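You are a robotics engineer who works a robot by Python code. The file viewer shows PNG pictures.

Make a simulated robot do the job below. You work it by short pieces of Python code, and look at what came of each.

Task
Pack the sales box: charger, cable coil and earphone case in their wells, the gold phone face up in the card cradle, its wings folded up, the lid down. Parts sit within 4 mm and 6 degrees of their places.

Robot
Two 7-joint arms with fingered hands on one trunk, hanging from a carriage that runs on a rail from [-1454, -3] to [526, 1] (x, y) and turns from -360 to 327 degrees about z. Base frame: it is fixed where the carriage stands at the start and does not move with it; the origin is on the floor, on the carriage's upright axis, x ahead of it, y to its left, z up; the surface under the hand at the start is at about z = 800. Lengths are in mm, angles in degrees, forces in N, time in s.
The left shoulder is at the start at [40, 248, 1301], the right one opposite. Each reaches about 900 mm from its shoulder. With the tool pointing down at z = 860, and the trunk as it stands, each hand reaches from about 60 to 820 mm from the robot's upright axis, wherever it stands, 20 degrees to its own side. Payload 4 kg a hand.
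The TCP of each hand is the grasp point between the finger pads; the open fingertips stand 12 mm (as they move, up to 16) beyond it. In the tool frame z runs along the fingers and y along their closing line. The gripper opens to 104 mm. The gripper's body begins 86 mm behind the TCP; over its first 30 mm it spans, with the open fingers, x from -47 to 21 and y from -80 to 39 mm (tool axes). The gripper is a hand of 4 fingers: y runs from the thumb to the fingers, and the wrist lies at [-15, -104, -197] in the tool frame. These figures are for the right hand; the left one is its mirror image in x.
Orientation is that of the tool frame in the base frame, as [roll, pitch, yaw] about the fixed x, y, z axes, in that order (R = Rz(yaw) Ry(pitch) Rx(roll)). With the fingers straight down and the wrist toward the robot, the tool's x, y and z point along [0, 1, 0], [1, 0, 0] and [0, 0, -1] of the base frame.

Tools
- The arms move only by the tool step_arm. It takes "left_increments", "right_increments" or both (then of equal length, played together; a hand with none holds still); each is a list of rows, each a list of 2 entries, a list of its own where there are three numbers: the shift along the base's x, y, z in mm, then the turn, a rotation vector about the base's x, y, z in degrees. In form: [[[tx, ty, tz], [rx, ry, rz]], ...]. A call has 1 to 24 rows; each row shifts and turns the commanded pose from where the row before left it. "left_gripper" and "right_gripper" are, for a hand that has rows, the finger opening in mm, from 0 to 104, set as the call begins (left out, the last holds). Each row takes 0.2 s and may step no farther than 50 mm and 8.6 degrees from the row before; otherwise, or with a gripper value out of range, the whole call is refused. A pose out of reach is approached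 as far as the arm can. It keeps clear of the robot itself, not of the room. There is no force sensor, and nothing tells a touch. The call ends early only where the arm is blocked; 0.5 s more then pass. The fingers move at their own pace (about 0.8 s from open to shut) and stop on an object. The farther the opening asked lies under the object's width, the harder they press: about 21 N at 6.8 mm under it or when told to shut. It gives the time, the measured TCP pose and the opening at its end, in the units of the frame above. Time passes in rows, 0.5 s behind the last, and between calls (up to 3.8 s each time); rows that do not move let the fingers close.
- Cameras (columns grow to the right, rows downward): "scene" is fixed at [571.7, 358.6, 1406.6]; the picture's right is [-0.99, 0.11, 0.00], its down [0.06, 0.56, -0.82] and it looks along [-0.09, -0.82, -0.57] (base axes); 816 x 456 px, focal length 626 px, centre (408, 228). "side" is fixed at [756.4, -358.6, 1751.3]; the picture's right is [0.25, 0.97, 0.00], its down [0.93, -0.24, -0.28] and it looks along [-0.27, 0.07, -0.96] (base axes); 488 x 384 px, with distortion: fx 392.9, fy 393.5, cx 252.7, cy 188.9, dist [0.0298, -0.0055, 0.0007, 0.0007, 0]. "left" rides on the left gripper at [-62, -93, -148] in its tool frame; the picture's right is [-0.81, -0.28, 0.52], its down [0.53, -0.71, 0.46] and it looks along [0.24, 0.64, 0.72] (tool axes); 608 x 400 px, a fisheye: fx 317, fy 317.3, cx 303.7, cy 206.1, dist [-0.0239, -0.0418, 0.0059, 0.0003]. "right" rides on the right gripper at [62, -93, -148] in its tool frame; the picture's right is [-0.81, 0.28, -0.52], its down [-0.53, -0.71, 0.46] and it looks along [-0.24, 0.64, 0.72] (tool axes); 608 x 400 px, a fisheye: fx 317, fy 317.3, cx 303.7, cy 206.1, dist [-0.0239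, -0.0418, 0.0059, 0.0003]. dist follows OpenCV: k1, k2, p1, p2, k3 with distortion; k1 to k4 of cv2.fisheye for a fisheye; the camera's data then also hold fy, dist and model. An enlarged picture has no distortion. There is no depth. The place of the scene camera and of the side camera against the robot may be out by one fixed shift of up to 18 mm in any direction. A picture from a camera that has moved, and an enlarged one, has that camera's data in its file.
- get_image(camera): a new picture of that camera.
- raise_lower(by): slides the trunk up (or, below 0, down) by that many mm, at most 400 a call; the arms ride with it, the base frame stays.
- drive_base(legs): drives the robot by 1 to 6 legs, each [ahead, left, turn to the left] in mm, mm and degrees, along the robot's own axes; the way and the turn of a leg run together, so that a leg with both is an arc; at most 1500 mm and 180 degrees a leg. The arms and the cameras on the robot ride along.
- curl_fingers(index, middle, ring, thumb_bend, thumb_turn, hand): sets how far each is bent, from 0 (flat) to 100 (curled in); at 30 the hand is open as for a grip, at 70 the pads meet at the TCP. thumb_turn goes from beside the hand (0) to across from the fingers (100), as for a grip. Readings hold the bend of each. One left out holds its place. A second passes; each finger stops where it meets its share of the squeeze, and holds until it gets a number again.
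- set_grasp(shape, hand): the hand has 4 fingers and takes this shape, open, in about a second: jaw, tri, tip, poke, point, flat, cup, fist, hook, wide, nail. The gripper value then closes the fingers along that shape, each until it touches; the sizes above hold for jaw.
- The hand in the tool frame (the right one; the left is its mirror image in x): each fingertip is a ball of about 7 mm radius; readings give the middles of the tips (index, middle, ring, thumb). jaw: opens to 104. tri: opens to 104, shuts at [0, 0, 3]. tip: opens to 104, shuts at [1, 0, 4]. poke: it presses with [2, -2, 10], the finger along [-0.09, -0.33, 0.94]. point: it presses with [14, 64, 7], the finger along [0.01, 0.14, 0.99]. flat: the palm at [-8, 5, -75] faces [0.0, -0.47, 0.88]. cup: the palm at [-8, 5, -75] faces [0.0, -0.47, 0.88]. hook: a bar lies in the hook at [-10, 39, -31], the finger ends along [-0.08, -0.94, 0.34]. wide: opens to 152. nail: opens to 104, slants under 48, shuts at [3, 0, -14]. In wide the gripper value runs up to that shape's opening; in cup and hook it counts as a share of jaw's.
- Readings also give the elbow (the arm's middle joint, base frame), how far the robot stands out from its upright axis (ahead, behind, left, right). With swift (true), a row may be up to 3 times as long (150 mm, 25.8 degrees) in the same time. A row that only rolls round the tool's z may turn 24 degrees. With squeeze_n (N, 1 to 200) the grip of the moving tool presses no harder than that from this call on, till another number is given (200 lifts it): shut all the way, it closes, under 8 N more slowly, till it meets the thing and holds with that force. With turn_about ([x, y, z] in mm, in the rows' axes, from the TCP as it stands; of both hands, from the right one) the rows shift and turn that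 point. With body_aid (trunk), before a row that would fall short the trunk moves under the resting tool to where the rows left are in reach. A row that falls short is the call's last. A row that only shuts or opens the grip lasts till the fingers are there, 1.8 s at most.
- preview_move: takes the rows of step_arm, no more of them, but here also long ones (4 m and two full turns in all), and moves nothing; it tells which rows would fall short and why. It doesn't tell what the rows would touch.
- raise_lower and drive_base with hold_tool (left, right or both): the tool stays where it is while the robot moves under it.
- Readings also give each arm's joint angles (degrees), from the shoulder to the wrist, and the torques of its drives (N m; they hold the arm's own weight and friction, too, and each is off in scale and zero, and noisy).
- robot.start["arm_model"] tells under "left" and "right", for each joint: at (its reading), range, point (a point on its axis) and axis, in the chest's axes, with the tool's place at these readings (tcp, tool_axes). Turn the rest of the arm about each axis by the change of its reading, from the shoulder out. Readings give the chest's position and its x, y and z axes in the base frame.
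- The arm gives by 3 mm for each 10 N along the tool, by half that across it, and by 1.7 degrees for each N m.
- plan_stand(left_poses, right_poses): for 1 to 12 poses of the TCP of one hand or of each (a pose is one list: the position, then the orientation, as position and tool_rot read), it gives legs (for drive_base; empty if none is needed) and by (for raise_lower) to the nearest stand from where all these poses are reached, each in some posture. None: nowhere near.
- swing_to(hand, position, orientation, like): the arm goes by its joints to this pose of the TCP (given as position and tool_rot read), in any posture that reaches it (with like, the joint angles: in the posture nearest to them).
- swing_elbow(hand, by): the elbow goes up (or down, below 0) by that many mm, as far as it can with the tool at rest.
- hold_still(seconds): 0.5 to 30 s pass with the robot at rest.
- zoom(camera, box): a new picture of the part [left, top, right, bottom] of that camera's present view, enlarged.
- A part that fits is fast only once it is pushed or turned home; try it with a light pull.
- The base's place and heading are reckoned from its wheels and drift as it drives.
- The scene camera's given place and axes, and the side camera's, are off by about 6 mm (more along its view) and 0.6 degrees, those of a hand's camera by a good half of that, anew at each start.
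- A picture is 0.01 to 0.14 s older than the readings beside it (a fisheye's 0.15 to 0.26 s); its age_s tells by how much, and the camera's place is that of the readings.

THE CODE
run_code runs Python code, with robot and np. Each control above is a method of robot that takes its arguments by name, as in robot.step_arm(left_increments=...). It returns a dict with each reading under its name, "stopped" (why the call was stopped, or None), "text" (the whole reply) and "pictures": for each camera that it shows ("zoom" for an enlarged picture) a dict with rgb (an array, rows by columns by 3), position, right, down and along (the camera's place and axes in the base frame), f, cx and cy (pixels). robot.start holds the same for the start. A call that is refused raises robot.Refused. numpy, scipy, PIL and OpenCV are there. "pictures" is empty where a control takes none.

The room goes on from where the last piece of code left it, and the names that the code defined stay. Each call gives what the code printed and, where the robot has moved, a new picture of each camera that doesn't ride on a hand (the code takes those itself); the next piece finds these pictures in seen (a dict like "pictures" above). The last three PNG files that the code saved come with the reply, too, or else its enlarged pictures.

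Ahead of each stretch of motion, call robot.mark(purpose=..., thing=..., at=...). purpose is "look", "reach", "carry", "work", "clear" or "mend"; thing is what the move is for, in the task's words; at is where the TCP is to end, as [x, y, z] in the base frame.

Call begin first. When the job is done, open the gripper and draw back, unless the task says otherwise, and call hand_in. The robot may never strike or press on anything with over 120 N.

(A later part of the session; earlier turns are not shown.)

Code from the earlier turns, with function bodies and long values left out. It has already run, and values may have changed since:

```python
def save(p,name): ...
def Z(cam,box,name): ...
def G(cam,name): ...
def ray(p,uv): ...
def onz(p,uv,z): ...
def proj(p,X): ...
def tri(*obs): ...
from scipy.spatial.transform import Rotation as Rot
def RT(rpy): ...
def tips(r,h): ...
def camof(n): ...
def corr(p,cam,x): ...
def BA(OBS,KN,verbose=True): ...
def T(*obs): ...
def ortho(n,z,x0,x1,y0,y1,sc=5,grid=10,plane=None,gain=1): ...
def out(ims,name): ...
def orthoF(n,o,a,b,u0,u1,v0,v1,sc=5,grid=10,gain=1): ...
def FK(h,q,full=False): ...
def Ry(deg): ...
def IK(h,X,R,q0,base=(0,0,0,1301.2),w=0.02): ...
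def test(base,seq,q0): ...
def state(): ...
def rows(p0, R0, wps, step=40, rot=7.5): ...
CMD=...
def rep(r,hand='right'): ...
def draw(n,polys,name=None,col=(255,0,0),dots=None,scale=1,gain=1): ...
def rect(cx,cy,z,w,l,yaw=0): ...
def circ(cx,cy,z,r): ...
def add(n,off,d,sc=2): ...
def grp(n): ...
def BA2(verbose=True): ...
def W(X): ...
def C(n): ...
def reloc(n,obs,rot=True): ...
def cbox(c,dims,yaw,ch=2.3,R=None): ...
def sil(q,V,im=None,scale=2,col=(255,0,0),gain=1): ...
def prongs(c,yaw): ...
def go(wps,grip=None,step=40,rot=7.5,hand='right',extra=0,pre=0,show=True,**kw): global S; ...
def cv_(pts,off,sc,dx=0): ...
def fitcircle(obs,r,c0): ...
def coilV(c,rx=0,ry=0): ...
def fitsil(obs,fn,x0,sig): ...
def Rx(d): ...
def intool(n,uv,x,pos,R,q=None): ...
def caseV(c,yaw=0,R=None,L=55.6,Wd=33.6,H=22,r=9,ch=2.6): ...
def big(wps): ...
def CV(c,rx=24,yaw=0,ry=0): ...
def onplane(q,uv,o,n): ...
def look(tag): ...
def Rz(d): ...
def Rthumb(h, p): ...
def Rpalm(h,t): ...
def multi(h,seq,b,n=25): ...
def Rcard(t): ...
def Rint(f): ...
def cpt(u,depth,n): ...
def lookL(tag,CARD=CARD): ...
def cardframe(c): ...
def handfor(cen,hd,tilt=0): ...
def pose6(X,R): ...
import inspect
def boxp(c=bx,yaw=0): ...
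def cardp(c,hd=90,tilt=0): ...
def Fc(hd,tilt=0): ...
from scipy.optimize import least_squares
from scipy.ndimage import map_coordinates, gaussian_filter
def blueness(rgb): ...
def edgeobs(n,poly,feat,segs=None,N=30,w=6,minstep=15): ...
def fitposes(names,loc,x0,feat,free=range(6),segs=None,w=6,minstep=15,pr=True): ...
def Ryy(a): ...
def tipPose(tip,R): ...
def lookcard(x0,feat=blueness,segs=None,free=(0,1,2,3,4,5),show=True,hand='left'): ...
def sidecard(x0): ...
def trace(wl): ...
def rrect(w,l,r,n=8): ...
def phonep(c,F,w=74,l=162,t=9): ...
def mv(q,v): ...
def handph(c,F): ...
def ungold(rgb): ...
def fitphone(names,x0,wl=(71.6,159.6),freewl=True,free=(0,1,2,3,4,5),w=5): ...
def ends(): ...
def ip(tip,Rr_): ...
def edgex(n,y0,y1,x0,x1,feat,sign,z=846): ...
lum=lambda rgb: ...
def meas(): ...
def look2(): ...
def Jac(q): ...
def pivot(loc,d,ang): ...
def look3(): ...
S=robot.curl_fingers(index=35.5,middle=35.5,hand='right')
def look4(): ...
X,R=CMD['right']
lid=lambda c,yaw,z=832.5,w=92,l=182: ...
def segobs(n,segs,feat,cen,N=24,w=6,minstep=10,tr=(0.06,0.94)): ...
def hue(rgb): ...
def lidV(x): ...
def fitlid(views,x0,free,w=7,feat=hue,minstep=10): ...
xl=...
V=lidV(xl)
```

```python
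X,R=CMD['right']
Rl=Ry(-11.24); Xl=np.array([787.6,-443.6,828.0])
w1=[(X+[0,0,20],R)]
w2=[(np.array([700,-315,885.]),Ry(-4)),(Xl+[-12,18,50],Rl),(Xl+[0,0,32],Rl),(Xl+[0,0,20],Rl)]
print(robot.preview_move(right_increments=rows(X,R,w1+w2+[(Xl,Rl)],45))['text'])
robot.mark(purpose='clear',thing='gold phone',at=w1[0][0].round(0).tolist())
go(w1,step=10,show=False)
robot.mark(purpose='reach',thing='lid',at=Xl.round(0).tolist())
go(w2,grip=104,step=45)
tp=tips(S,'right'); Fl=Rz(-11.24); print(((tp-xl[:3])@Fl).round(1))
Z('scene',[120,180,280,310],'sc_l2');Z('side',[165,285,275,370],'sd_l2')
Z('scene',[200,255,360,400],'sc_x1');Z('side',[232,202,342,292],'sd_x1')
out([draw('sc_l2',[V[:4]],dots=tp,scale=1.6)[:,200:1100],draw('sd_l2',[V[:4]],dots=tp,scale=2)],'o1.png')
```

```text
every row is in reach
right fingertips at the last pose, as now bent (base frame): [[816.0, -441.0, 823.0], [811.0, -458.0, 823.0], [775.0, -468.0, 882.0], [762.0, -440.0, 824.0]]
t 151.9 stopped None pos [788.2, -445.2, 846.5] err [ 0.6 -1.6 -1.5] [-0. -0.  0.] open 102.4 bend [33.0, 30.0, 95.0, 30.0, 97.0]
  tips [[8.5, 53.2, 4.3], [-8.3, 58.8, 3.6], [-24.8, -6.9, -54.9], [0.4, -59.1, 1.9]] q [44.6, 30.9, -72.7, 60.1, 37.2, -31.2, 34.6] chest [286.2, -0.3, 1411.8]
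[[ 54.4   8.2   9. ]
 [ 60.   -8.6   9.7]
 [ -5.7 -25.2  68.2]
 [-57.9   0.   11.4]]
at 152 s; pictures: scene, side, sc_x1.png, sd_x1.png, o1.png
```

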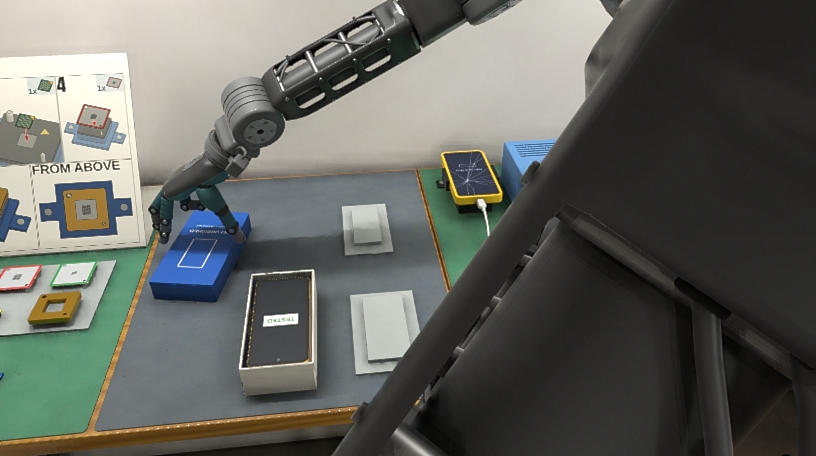

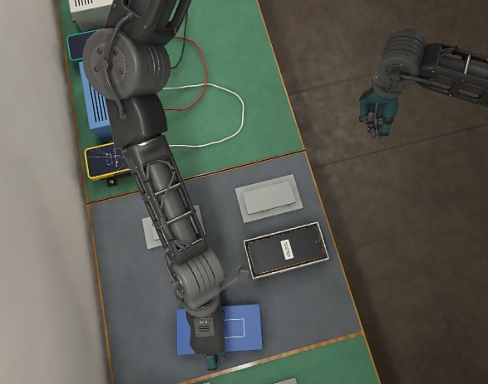

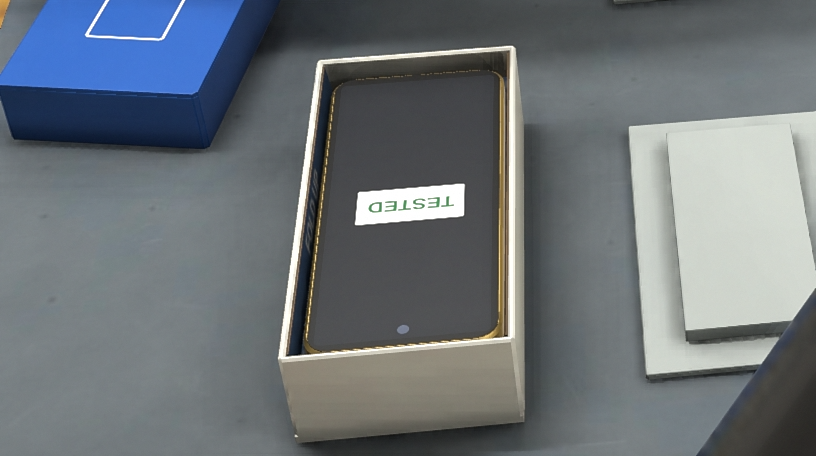

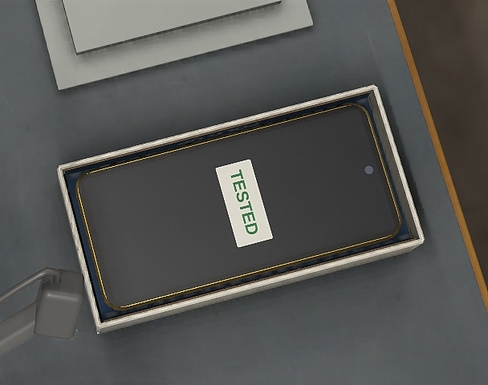

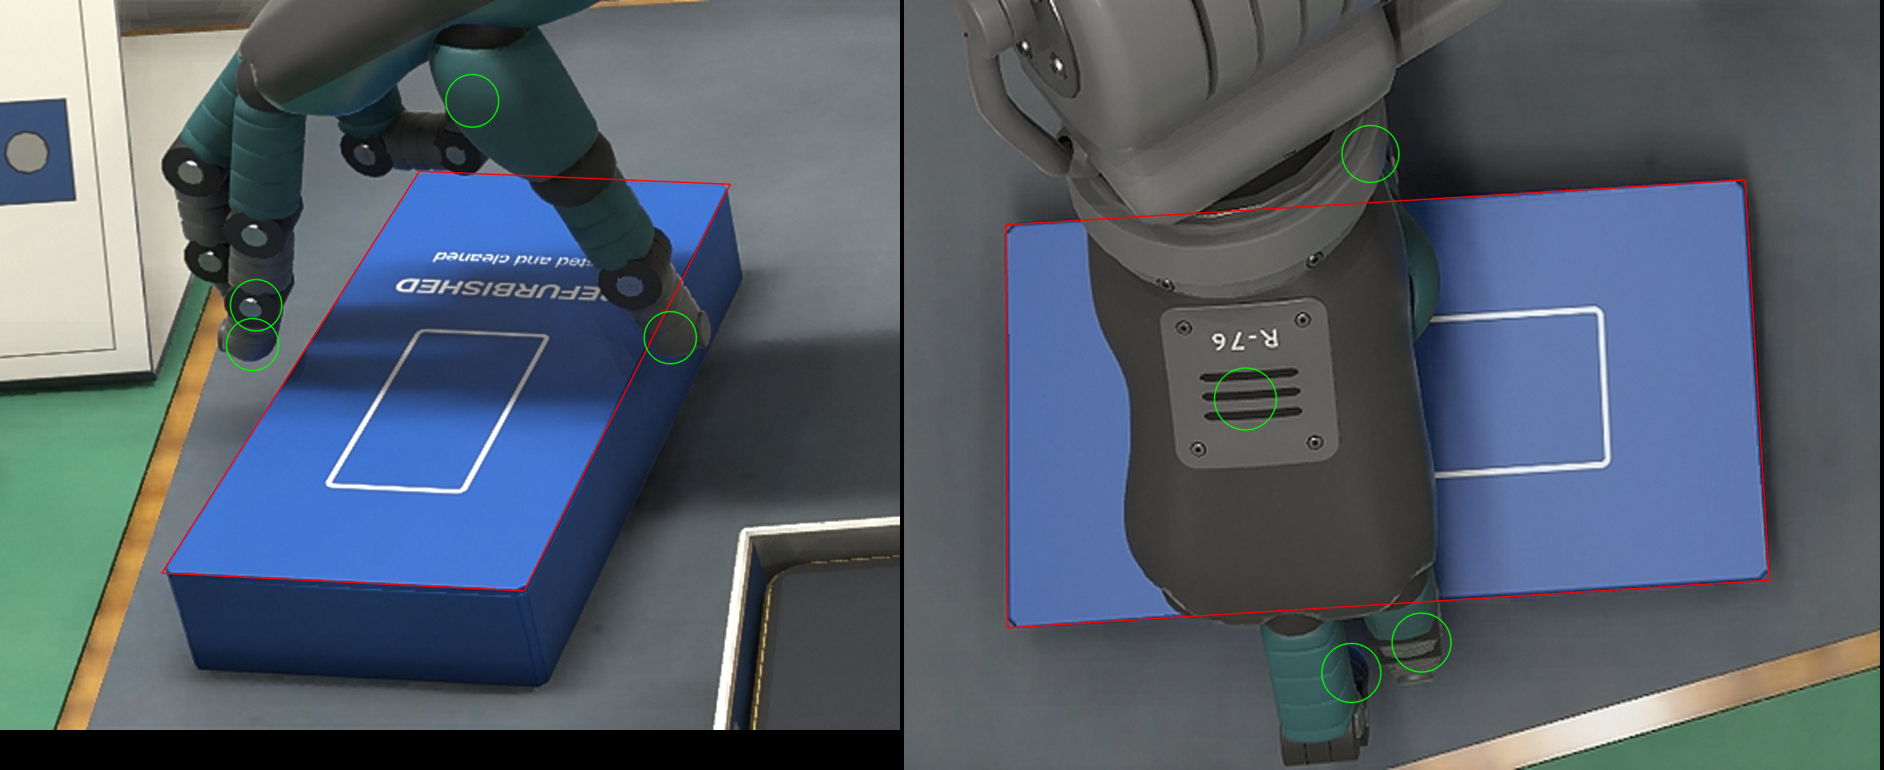

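```python
r=robot.get_image(camera='right'); print({k:r[k] for k in r if k in('right_fingertips','right_bend','time_s','right_position')}, list(r.keys()))
# box: outer rim silhouette
def boxV(x): 
    F=Rz(x[5]); return x[:3]+np.vstack([rect(0,0,-0.6,x[6],x[7]),rect(0,0,-x[8],x[6],x[7])])@F.T
cream=lambda rgb:(np.asarray(rgb).astype(float)[...,0])
xbx=fitlid({'sc_x1':[(0,1),(1,2),(6,7),(7,4)],'sd_x1':[(0,1),(2,3),(3,0),(5,6)]},[661.1,-258.6,846,0,0,-0.2,87.3,177.5,46],free=[0,1,2,5,6,7,8],feat=cream,minstep=20,w=5)
Vb=lidV(xbx)
out([draw('sc_x1',[Vb[:4],Vb[4:]],scale=1.8)[:,350:1100],draw('sd_x1',[Vb[:4]],scale=2)],'o1.png')
Z('side',[282,210,352,270],'sd_c1');Z('side',[222,222,292,288],'sd_c2');Z('scene',[222,335,342,402],'sc_c1')
out([np.concatenate([ortho('sd_c1',846,600,720,-190,-165,sc=12,grid=5),ortho('sc_c1',846,600,720,-185,-165,sc=12,grid=5),ortho('sd_c2',846,600,720,-355,-330,sc=12,grid=5)],0)],'o2.png')
out([draw('sc_x1',[Vb[:4],Vb[4:]],scale=1.8)[:,350:1100],draw('sd_x1',[Vb[:4]],scale=2)],'o1.png')
```

```text
{} ['stopped', 'text', 'taken', 'pictures']
[ 661.31 -258.46  846.67    0.      0.     -0.11   87.26  177.65   46.27] n 208 med 0.47 sd [0.03 0.05 0.11 0.03 0.07 0.11 0.17]
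at 152 s; pictures: sc_c1.png, o2.png, o1.png
```

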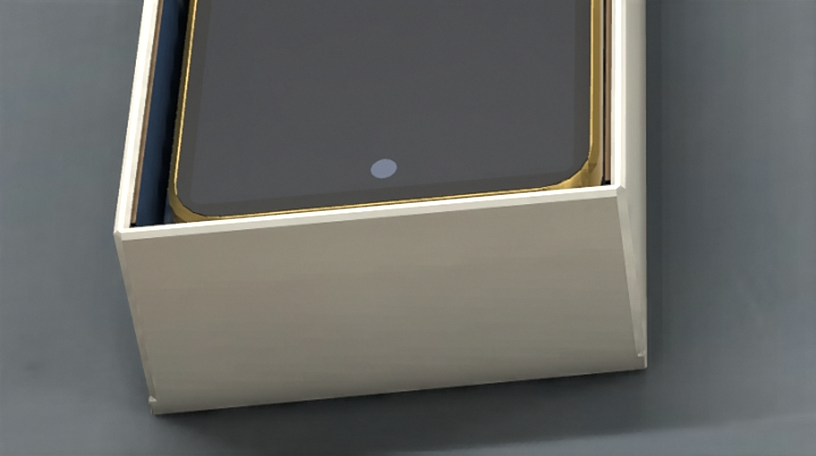

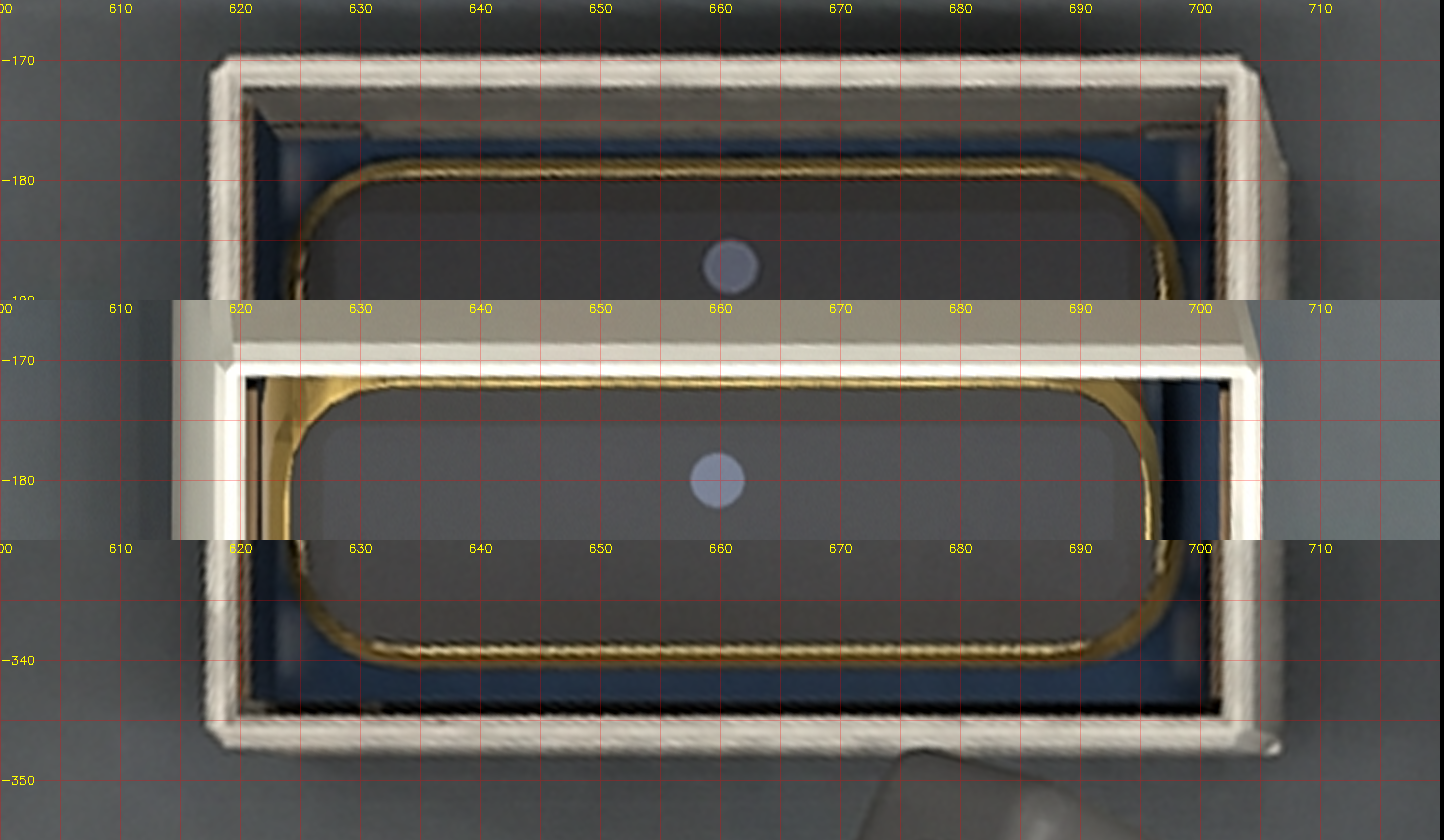

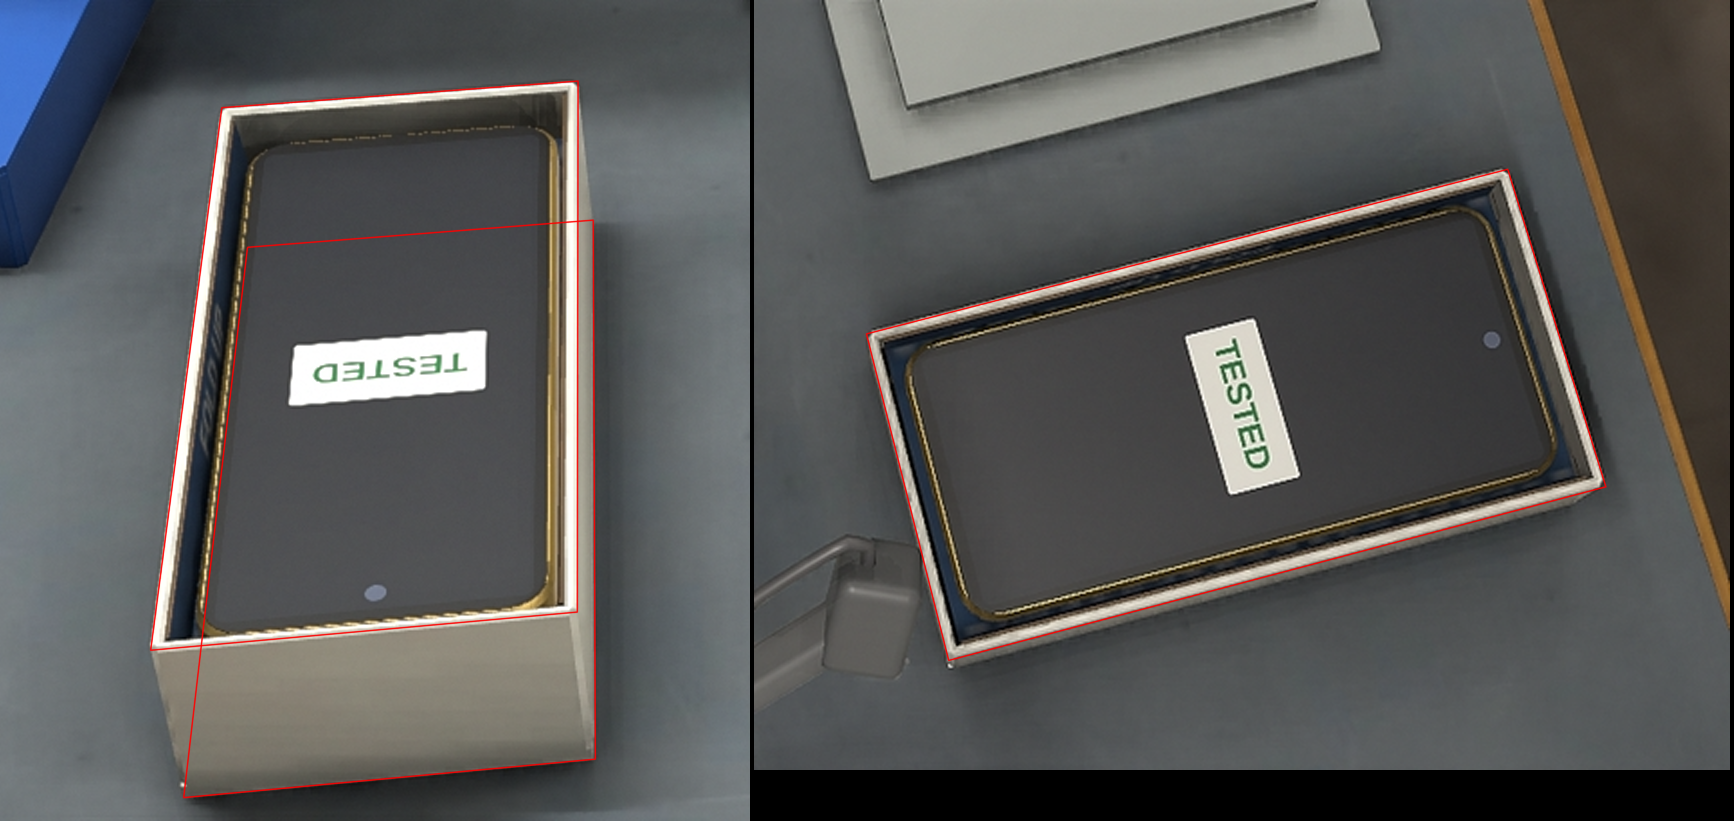

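```python
X,R=CMD['right']
go([(X+[-0.3,0,-17.5],R,6)])
go([],grip=80,extra=1,squeeze_n=10)
tp=tips(S,'right'); print(((tp-xl[:3])@Fl).round(1))
Z('scene',[120,180,280,310],'sc_l2');Z('side',[165,285,275,370],'sd_l2')
xl2=fitlid({'sc_l2':[(0,1),(1,2),(6,7),(7,4)],'sd_l2':[(0,1),(1,2),(2,3),(3,0)]},xl,free=[0,1,2,3,4,5],w=9)
V2=lidV(xl2)
out([draw('sc_l2',[V2[:4],V2[4:]],dots=tp,scale=1.6)[:,200:1100],draw('sd_l2',[V2[:4]],dots=tp,scale=2)],'o1.png')
```

```text
t 152.9 stopped None pos [787.8, -445.6, 830.4] err [ 0.5 -2.  -0.1] [-0.1  0.   0. ] open 102.4 bend [32.0, 30.0, 95.0, 30.0, 97.0]
  tips [[7.9, 55.5, 4.3], [-8.3, 58.8, 3.6], [-24.8, -6.9, -54.9], [0.4, -59.1, 1.9]] q [43.9, 28.8, -72.9, 56.0, 37.3, -28.6, 33.5] chest [286.2, -0.3, 1411.8]
t 154.2 stopped None pos [787.4, -445.4, 830.1] err [ 0.1 -1.8 -0.4] [-0.1  0.1  0. ] open 91.2 bend [36.0, 36.0, 98.0, 34.0, 98.0]
  tips [[8.9, 51.7, 3.5], [-9.5, 51.8, 3.9], [-24.5, -6.8, -59.1], [-0.6, -51.8, 3.6]] q [43.9, 28.8, -72.9, 56.0, 37.4, -28.7, 33.5] chest [286.1, -0.2, 1411.8]
[[ 52.1   8.2  -6.7]
 [ 52.2 -10.2  -7.1]
 [ -6.2 -25.1  56. ]
 [-51.4  -1.3  -6.6]]
[ 787.71 -444.79  833.31   -0.07   -0.39  -11.17   92.83  183.41   32.21] n 169 med 0.24 sd [0.04 0.05 0.06 0.05 0.09 0.03]
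at 154 s; pictures: scene, side, sc_l2.png, sd_l2.png, o1.png
```

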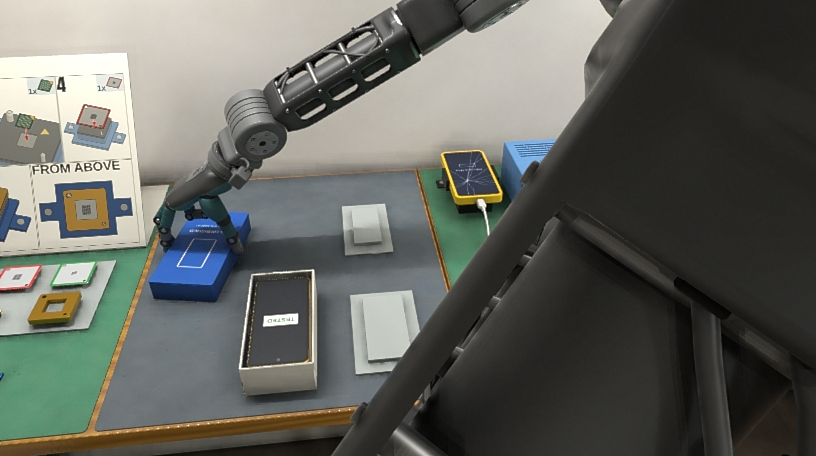

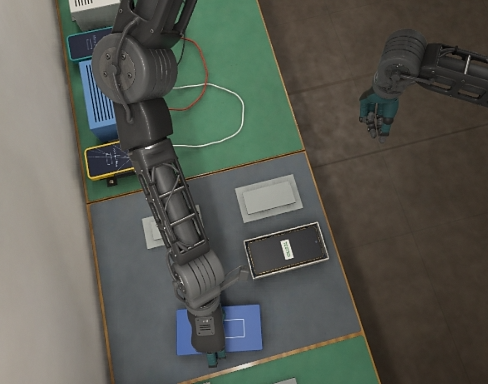

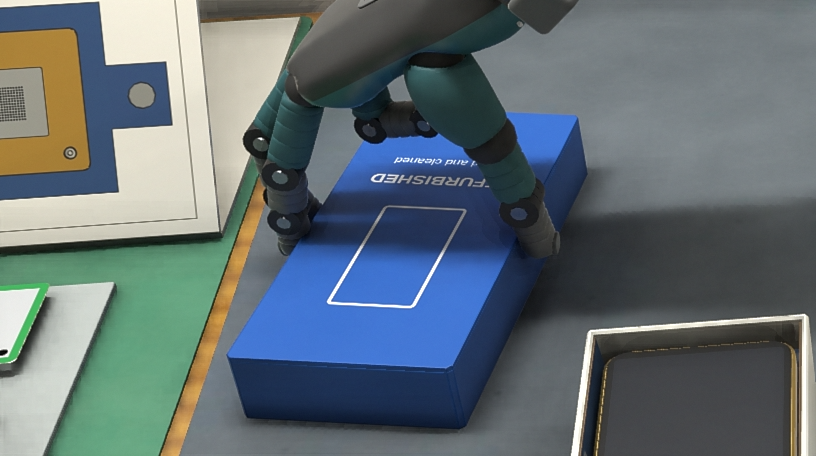

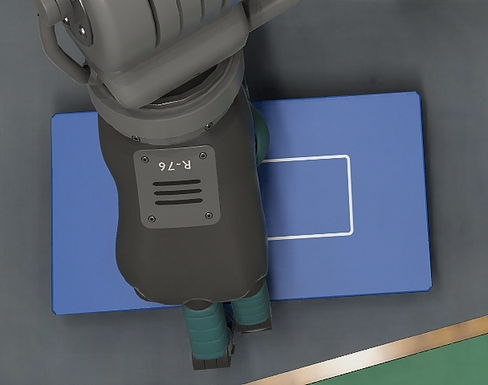

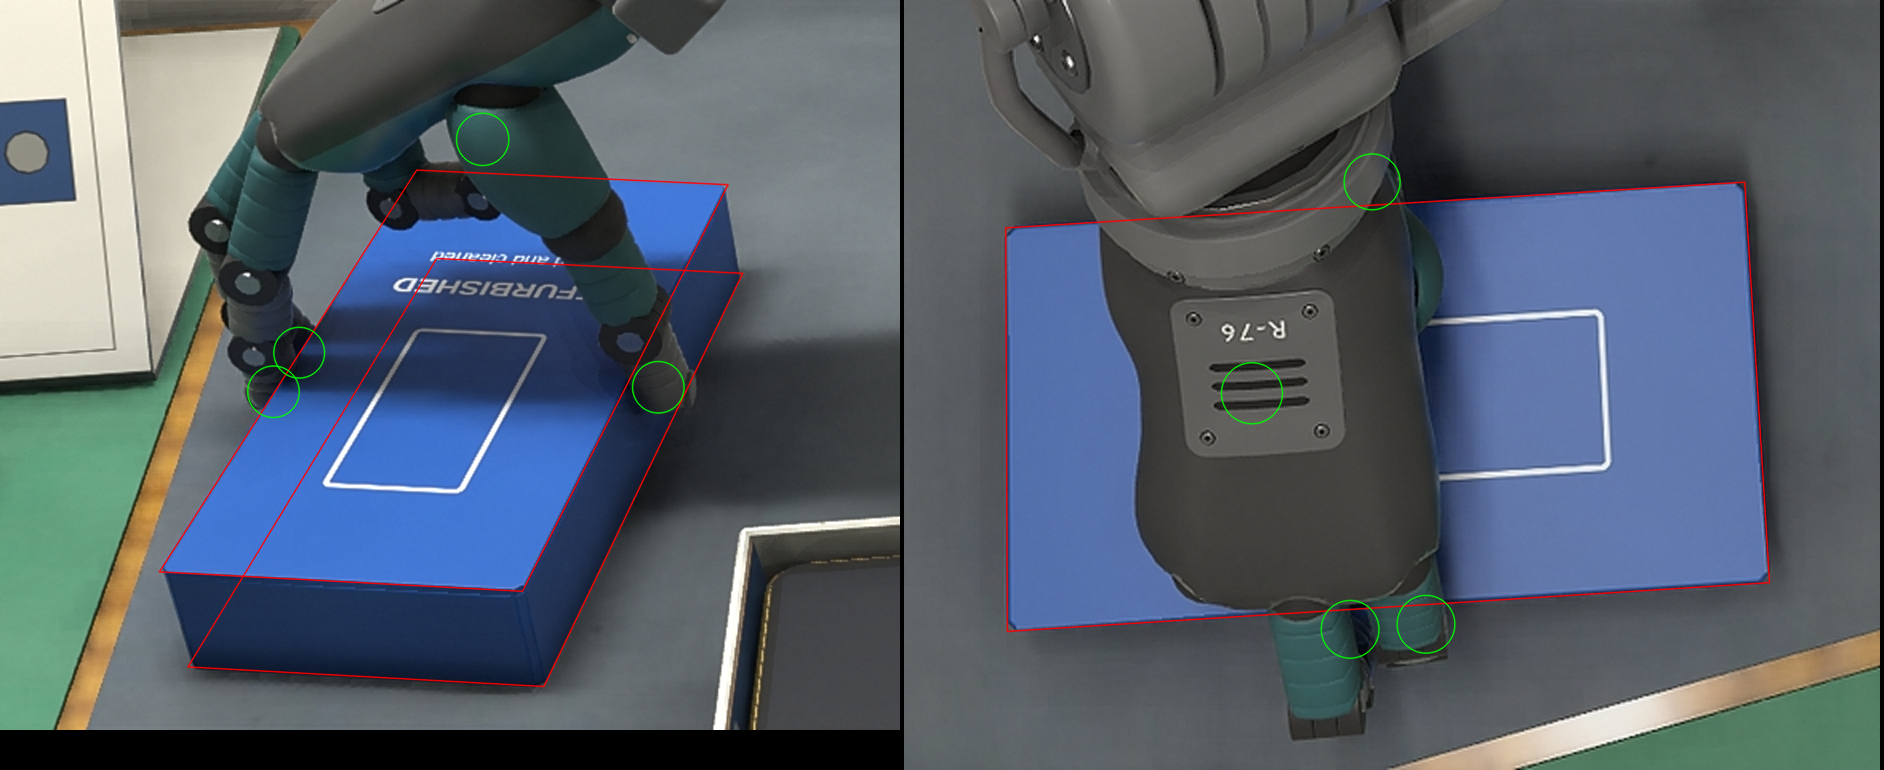

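```python
X,R=CMD['right']
def Fl_(x): return Rot.from_euler('xy',x[3:5],degrees=True).as_matrix()@Rz(x[5])
def handlid(xnow,c,F):
    X,R=CMD['right']; D=F@Fl_(xnow).T
    return np.array(c,float)+D@(X-xnow[:3]),D@R
x0=xl2.copy(); x0[3:5]=[-0.03,-0.2]
Xt,Rt=handlid(x0,[661.3,-258.5,887.0],Rz(-0.11))
Rh=Rz(3)@R
w=[(X+[0,0,10],R,10),(X+[-4,4,40],R,30),(X+[-24,34,68],Rh,40),(Xt+[14,-20,10],Rt,42),(Xt+[2,-3,4],Rt,25),(Xt,Rt)]
print(robot.preview_move(right_increments=rows(X,R,w))['text'])
robot.mark(purpose='carry',thing='lid',at=(Xt-[0,0,30]).round(0).tolist())
go(w)
def looklid(x0,w=9,show=True):
    Z('scene',[195,225,365,400],'sc_l2');Z('side',[228,200,344,292],'sd_l2')
    x=fitlid({'sc_l2':[(0,1),(1,2),(6,7),(7,4)],'sd_l2':[(0,1),(2,3),(3,0),(5,6)]},x0,free=[0,1,2,3,4,5],w=w)
    V2=lidV(x); print('bottom centre',V2[4:].mean(0).round(2),'corner z',V2[4:,2].round(1))
    if show: out([draw('sc_l2',[V2[:4],V2[4:]],scale=1.7,gain=1.2)[:,300:1100],draw('sd_l2',[V2[:4],V2[4:]],scale=2,gain=1.2)],'o1.png')
    return x
xl3=looklid([661.3,-258.5,887,0,0,-0.1,*xl[6:]])
```

```text
every row is in reach
right fingertips at the last pose, as now bent (base frame): [[712.0, -250.0, 879.0], [712.0, -268.0, 879.0], [653.0, -283.0, 943.0], [608.0, -258.0, 880.0]]
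t 157.0 stopped None pos [660.3, -259.5, 886.5] err [-0.4 -2.1  2.3] [-0.2  0.1 -0. ] open 91.1 bend [36.0, 36.0, 100.0, 34.0, 98.0]
  tips [[9.7, 51.1, 4.3], [-7.8, 51.3, 3.7], [-25.1, -4.6, -65.7], [-0.6, -51.8, 3.6]] q [30.8, 41.1, -74.3, 104.0, 11.6, -51.0, 54.4] chest [286.1, -0.2, 1411.7]
[ 658.81 -257.34  889.09   -0.13    0.51   -0.57   92.83  183.41   32.21] n 159 med 0.43 sd [0.06 0.04 0.16 0.15 0.14 0.04]
bottom centre [ 658.53 -257.41  856.88] corner z [857.5 856.7 856.3 857.1]
at 157 s; pictures: scene, side, sc_l2.png, sd_l2.png, o1.png
```

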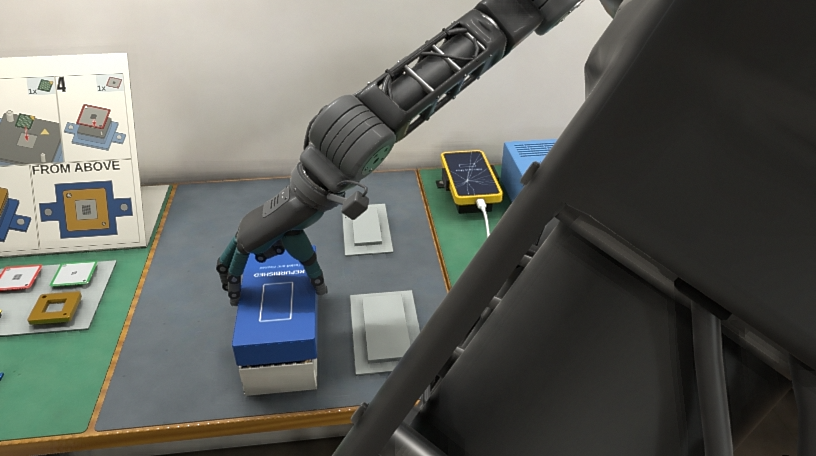

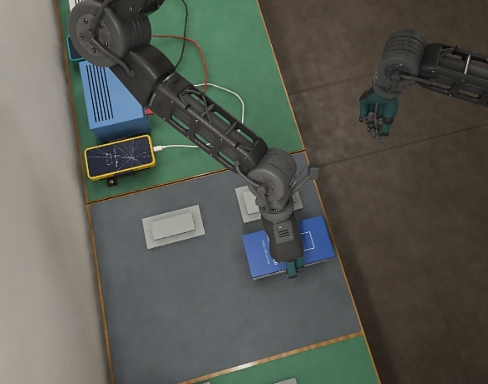

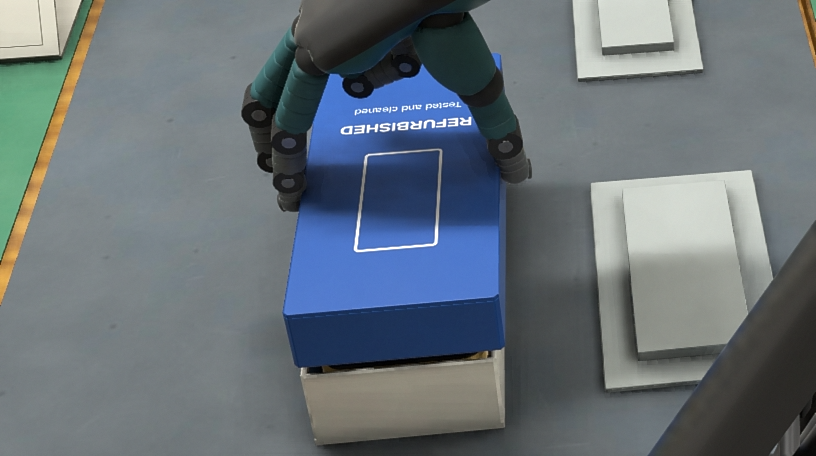

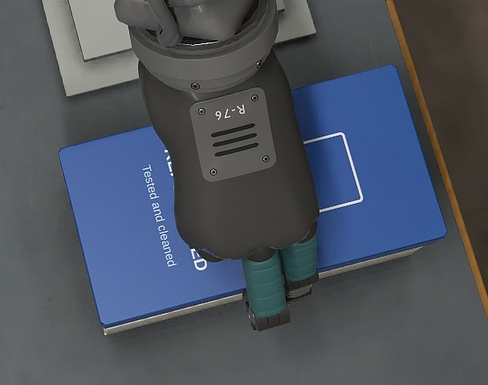

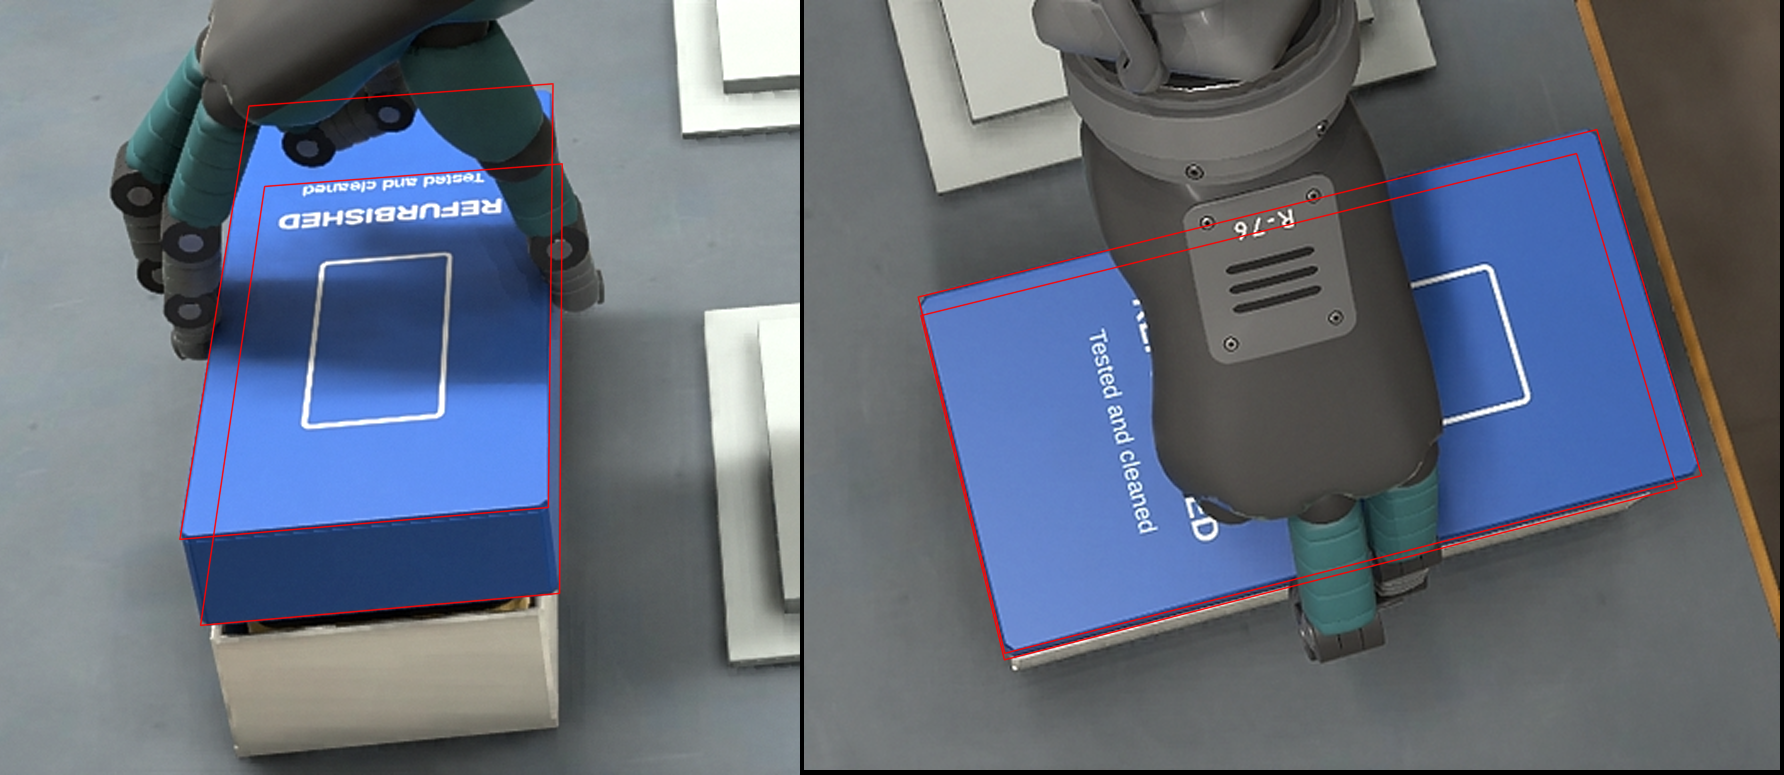

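```python
def ridgeobs(n,pl,w=6):
    q=C(n); im=gaussian_filter(np.asarray(q['rgb']).astype(float)[...,0],0.6); obs=[]
    for i in range(4):
        A,B=pl[i],pl[(i+1)%4]; uv=proj(q,np.array([A,B])); d=uv[1]-uv[0]; n0=np.array([d[1],-d[0]]); n0/=np.linalg.norm(n0)
        for t in np.linspace(0.12,0.88,14):
            p=proj(q,A*(1-t)+B*t)[0]; s=np.arange(-w,w+.01,0.25); pr=map_coordinates(im,[p[1]+s*n0[1],p[0]+s*n0[0]],order=1,mode='nearest')
            b=max(pr[0],pr[-1]); 
            if pr.max()-b<45: continue
            ww=np.clip(pr-b-0.3*(pr.max()-b),0,None); obs.append((q,i,t,p+(s*ww).sum()/ww.sum()*n0,n0))
    return obs
def logo(x,L): return x[:3]+rect(L[0],L[1],L[4],L[2],L[3])@Fl_(x).T
L=np.array([0,22,39.5,68,0.])
for it in range(3):
    obs=ridgeobs('sc_l1',logo(xl,L),9)+ridgeobs('sd_l1',logo(xl,L),9)
    r=least_squares(lambda v:np.array([(proj(q,logo(xl,v)[i]*(1-t)+logo(xl,v)[(i+1)%4]*t)[0]-p)@nn for q,i,t,p,nn in obs]),L,loss='soft_l1',f_scale=0.3); L=r.x
print(L.round(2),len(obs),np.median(abs(r.fun)))
def fitlid2(x0,views={'sc_l2':[(0,1),(1,2),(6,7),(7,4),(2,6),(0,4)],'sd_l2':[(0,1),(2,3),(3,0),(5,6)]},w=8):
    x=np.array(x0,float)
    for it in range(3):
        V=lidV(x); obs=[]; ob2=[]
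        for n,es in views.items():
            obs+=segobs(n,{e:(V[e[0]],V[e[1]]) for e in es if e not in[(2,6),(0,4)]},hue,V.mean(0),w=w if it==0 else 4,minstep=10); ob2+=ridgeobs(n,logo(x,L),8 if it==0 else 5)
        def res(v):
            y=x.copy(); y[:6]=v; V=lidV(y); G_=logo(y,L)
            return np.array([(proj(q,V[e[0]]*(1-t)+V[e[1]]*t)[0]-p)@nn for q,e,t,p,nn in obs]+[(proj(q,G_[i]*(1-t)+G_[(i+1)%4]*t)[0]-p)@nn for q,i,t,p,nn in ob2])
        r=least_squares(res,x[:6],loss='soft_l1',f_scale=0.3); x[:6]=r.x
    V=lidV(x); print(x[:6].round(2),len(obs),len(ob2),'med',np.median(abs(r.fun)).round(2),'bottom',V[4:].mean(0).round(2),V[4:,2].round(1))
    return x
xl3=fitlid2(xl3)
```

```text
[ 0.16 20.07 35.96 68.52 -0.51] 112 0.24442163939143285
[ 658.9  -257.36  888.53    0.47    0.62   -0.62] 158 78 med 0.28 bottom [ 658.55 -257.09  856.32] [856.1 855.1 856.6 857.6]
at 157 s; pictures: none, as the robot has not moved
```

```python
x0=xl3.copy(); x0[:6]=[658.86,-257.35,888.8,0.15,0.5,-0.6]
Xt,Rt=handlid(x0,[660.9,-258.46,881.0],Rz(-0.11))
X,R=CMD['right']
go([(np.r_[Xt[:2],X[2]-4],Rt),(Xt,Rt)],extra=1)
xl3=looklid([661.3,-258.5,881,0,0,-0.1,*xl[6:]]); xl4=fitlid2(xl3)
Z('scene',[222,330,342,397],'sc_c1')
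out(draw('sc_c1',[],scale=2,gain=1.3),'o2.png')
```

```text
t 157.9 stopped None pos [662.5, -259.2, 877.0] err [-0.2 -0.7  0.6] [-0.   0.2 -0.1] open 91.1 bend [36.0, 36.0, 100.0, 34.0, 98.0]
  tips [[9.7, 51.1, 4.3], [-7.8, 51.3, 3.7], [-25.1, -4.6, -65.7], [-0.6, -51.8, 3.6]] q [30.4, 40.4, -74.4, 102.3, 10.7, -49.3, 54.2] chest [286.1, -0.2, 1411.7]
[ 661.86 -257.88  880.84    0.12   -0.45   -0.01   92.83  183.41   32.21] n 145 med 0.43 sd [0.06 0.05 0.17 0.16 0.21 0.04]
bottom centre [ 662.11 -257.81  848.63] corner z [848.1 848.8 849.2 848.5]
[ 662.08 -257.88  880.39    0.52   -0.2     0.09] 143 78 med 0.26 bottom [ 662.19 -257.59  848.19] [847.2 847.5 849.2 848.9]
at 158 s; pictures: scene, side, o1.png, sc_c1.png, o2.png
```

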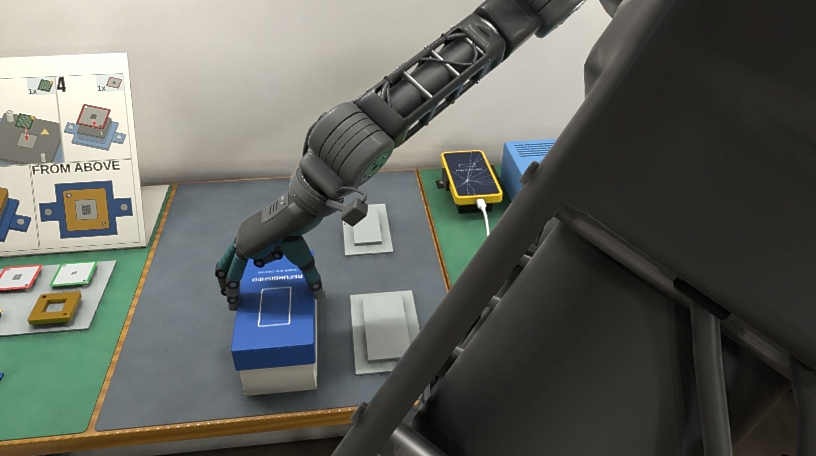

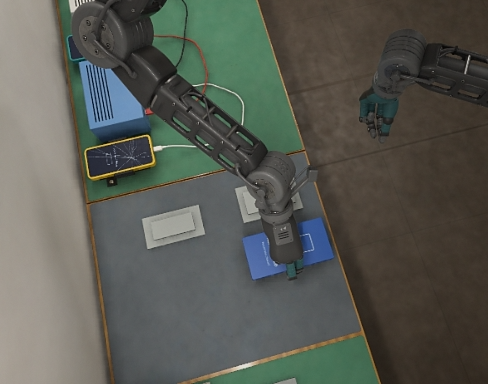

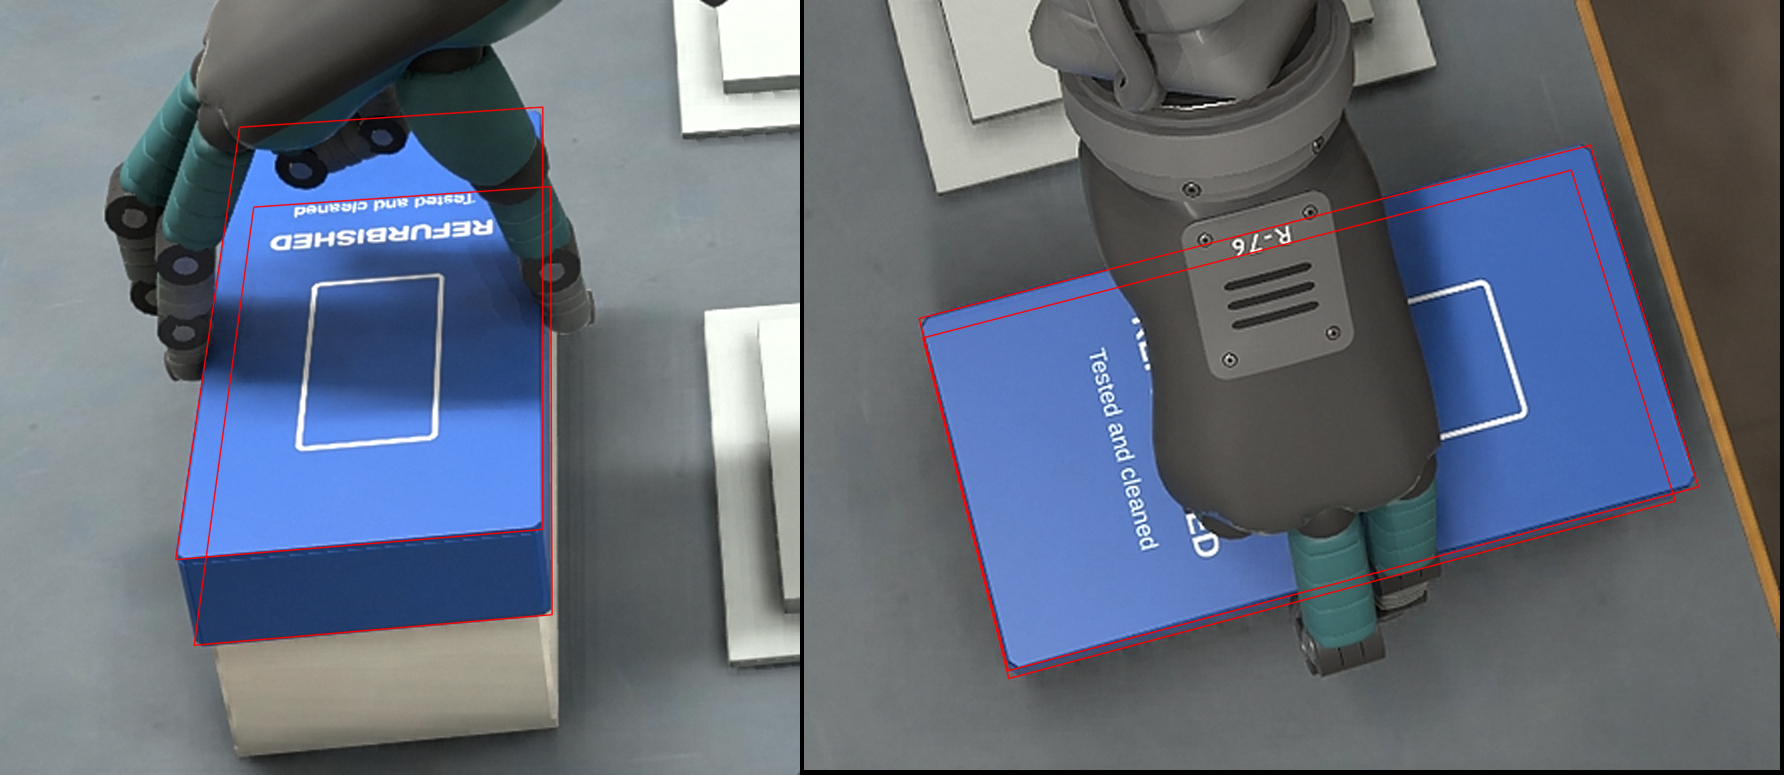

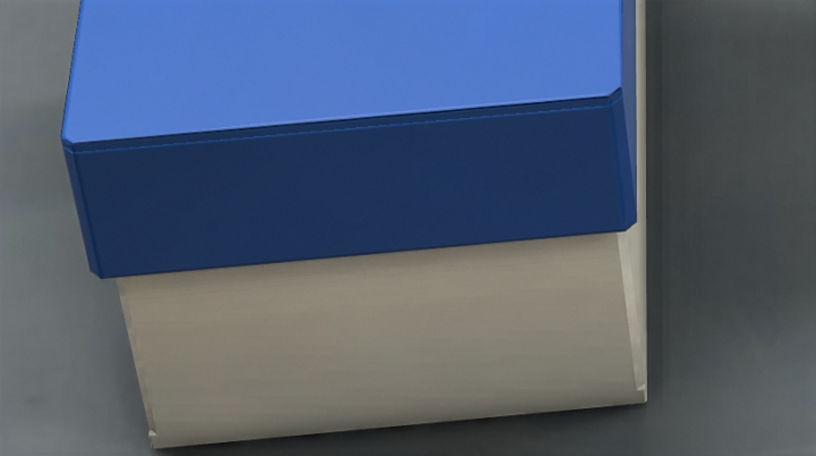

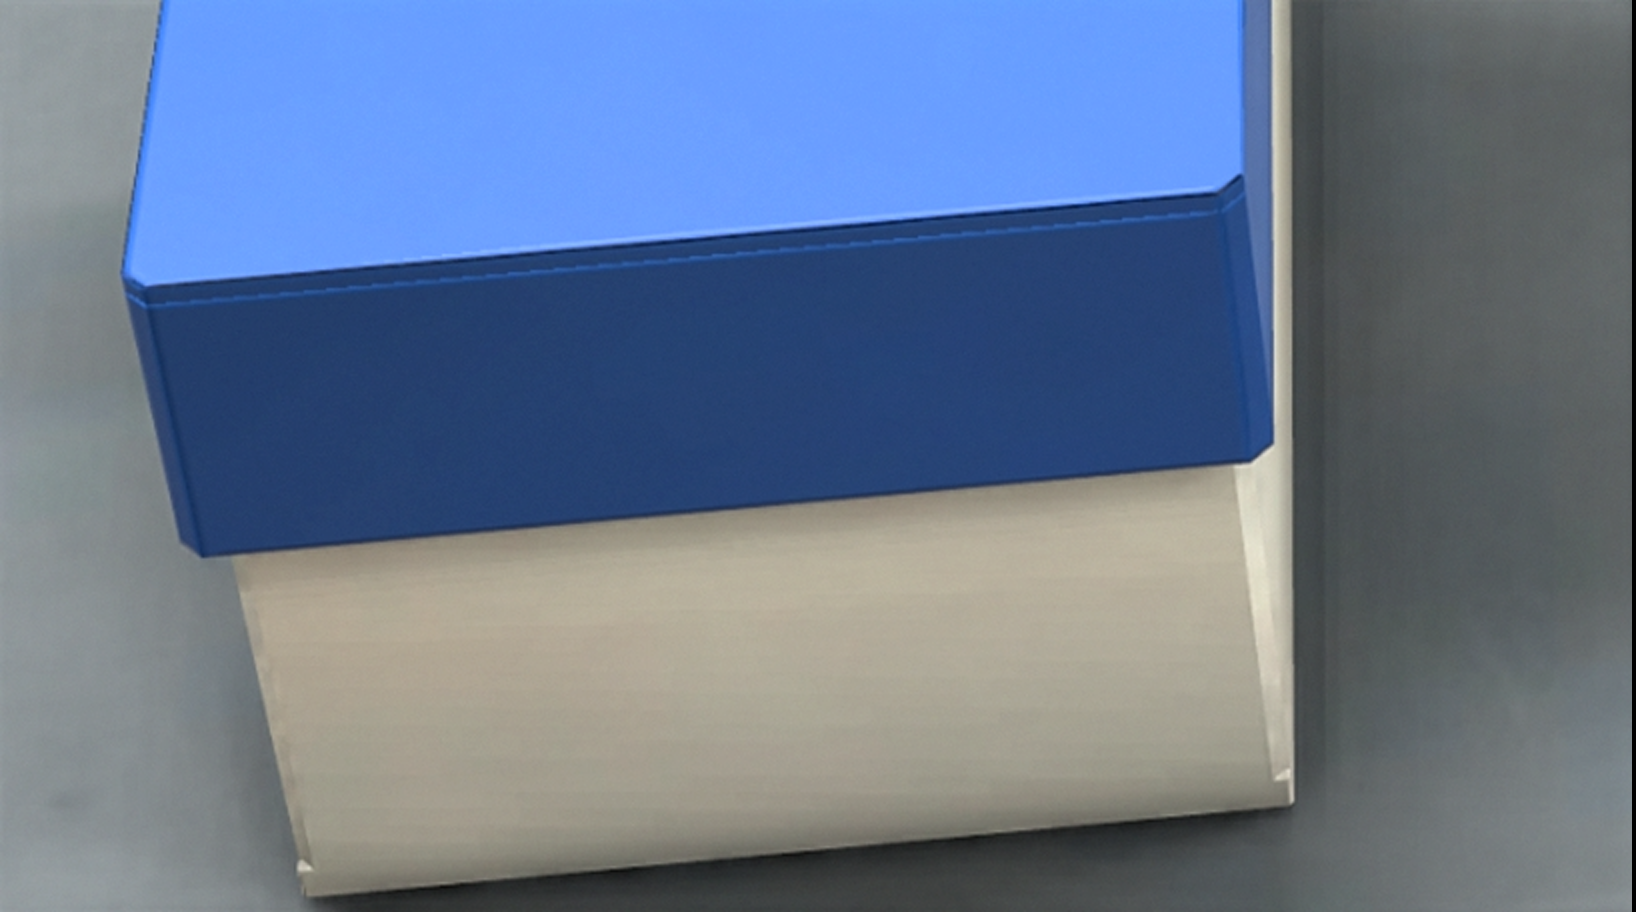

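```python
X,R=CMD['right']
go([(X+[-1.3,-1.0,0],Rz(-0.15)@R)],extra=1)
xl3=looklid([661.3,-258.5,881,0,0,-0.1,*xl[6:]],show=False); xl4=fitlid2(xl3)
```

```text
t 158.4 stopped None pos [660.4, -262.3, 876.3] err [-1.  -2.8 -0.1] [-0.   0.2  0. ] open 91.1 bend [36.0, 36.0, 100.0, 34.0, 98.0]
  tips [[9.7, 51.1, 4.3], [-7.8, 51.3, 3.7], [-25.1, -4.6, -65.7], [-0.6, -51.8, 3.6]] q [30.2, 40.9, -74.4, 102.6, 10.6, -49.1, 54.3] chest [286.0, -0.3, 1411.7]
[ 659.81 -259.05  880.84   -0.67   -0.03   -0.01   92.83  183.41   32.21] n 150 med 0.39 sd [0.06 0.04 0.1  0.1  0.15 0.05]
bottom centre [ 659.83 -259.43  848.63] corner z [849.7 849.7 847.6 847.5]
[ 660.   -259.1   879.67    0.5     0.24   -0.1 ] 156 78 med 0.38 bottom [ 659.86 -258.82  847.46] [846.9 846.5 848.1 848.5]
at 158 s; pictures: scene, side, sc_l2.png, sd_l2.png
```

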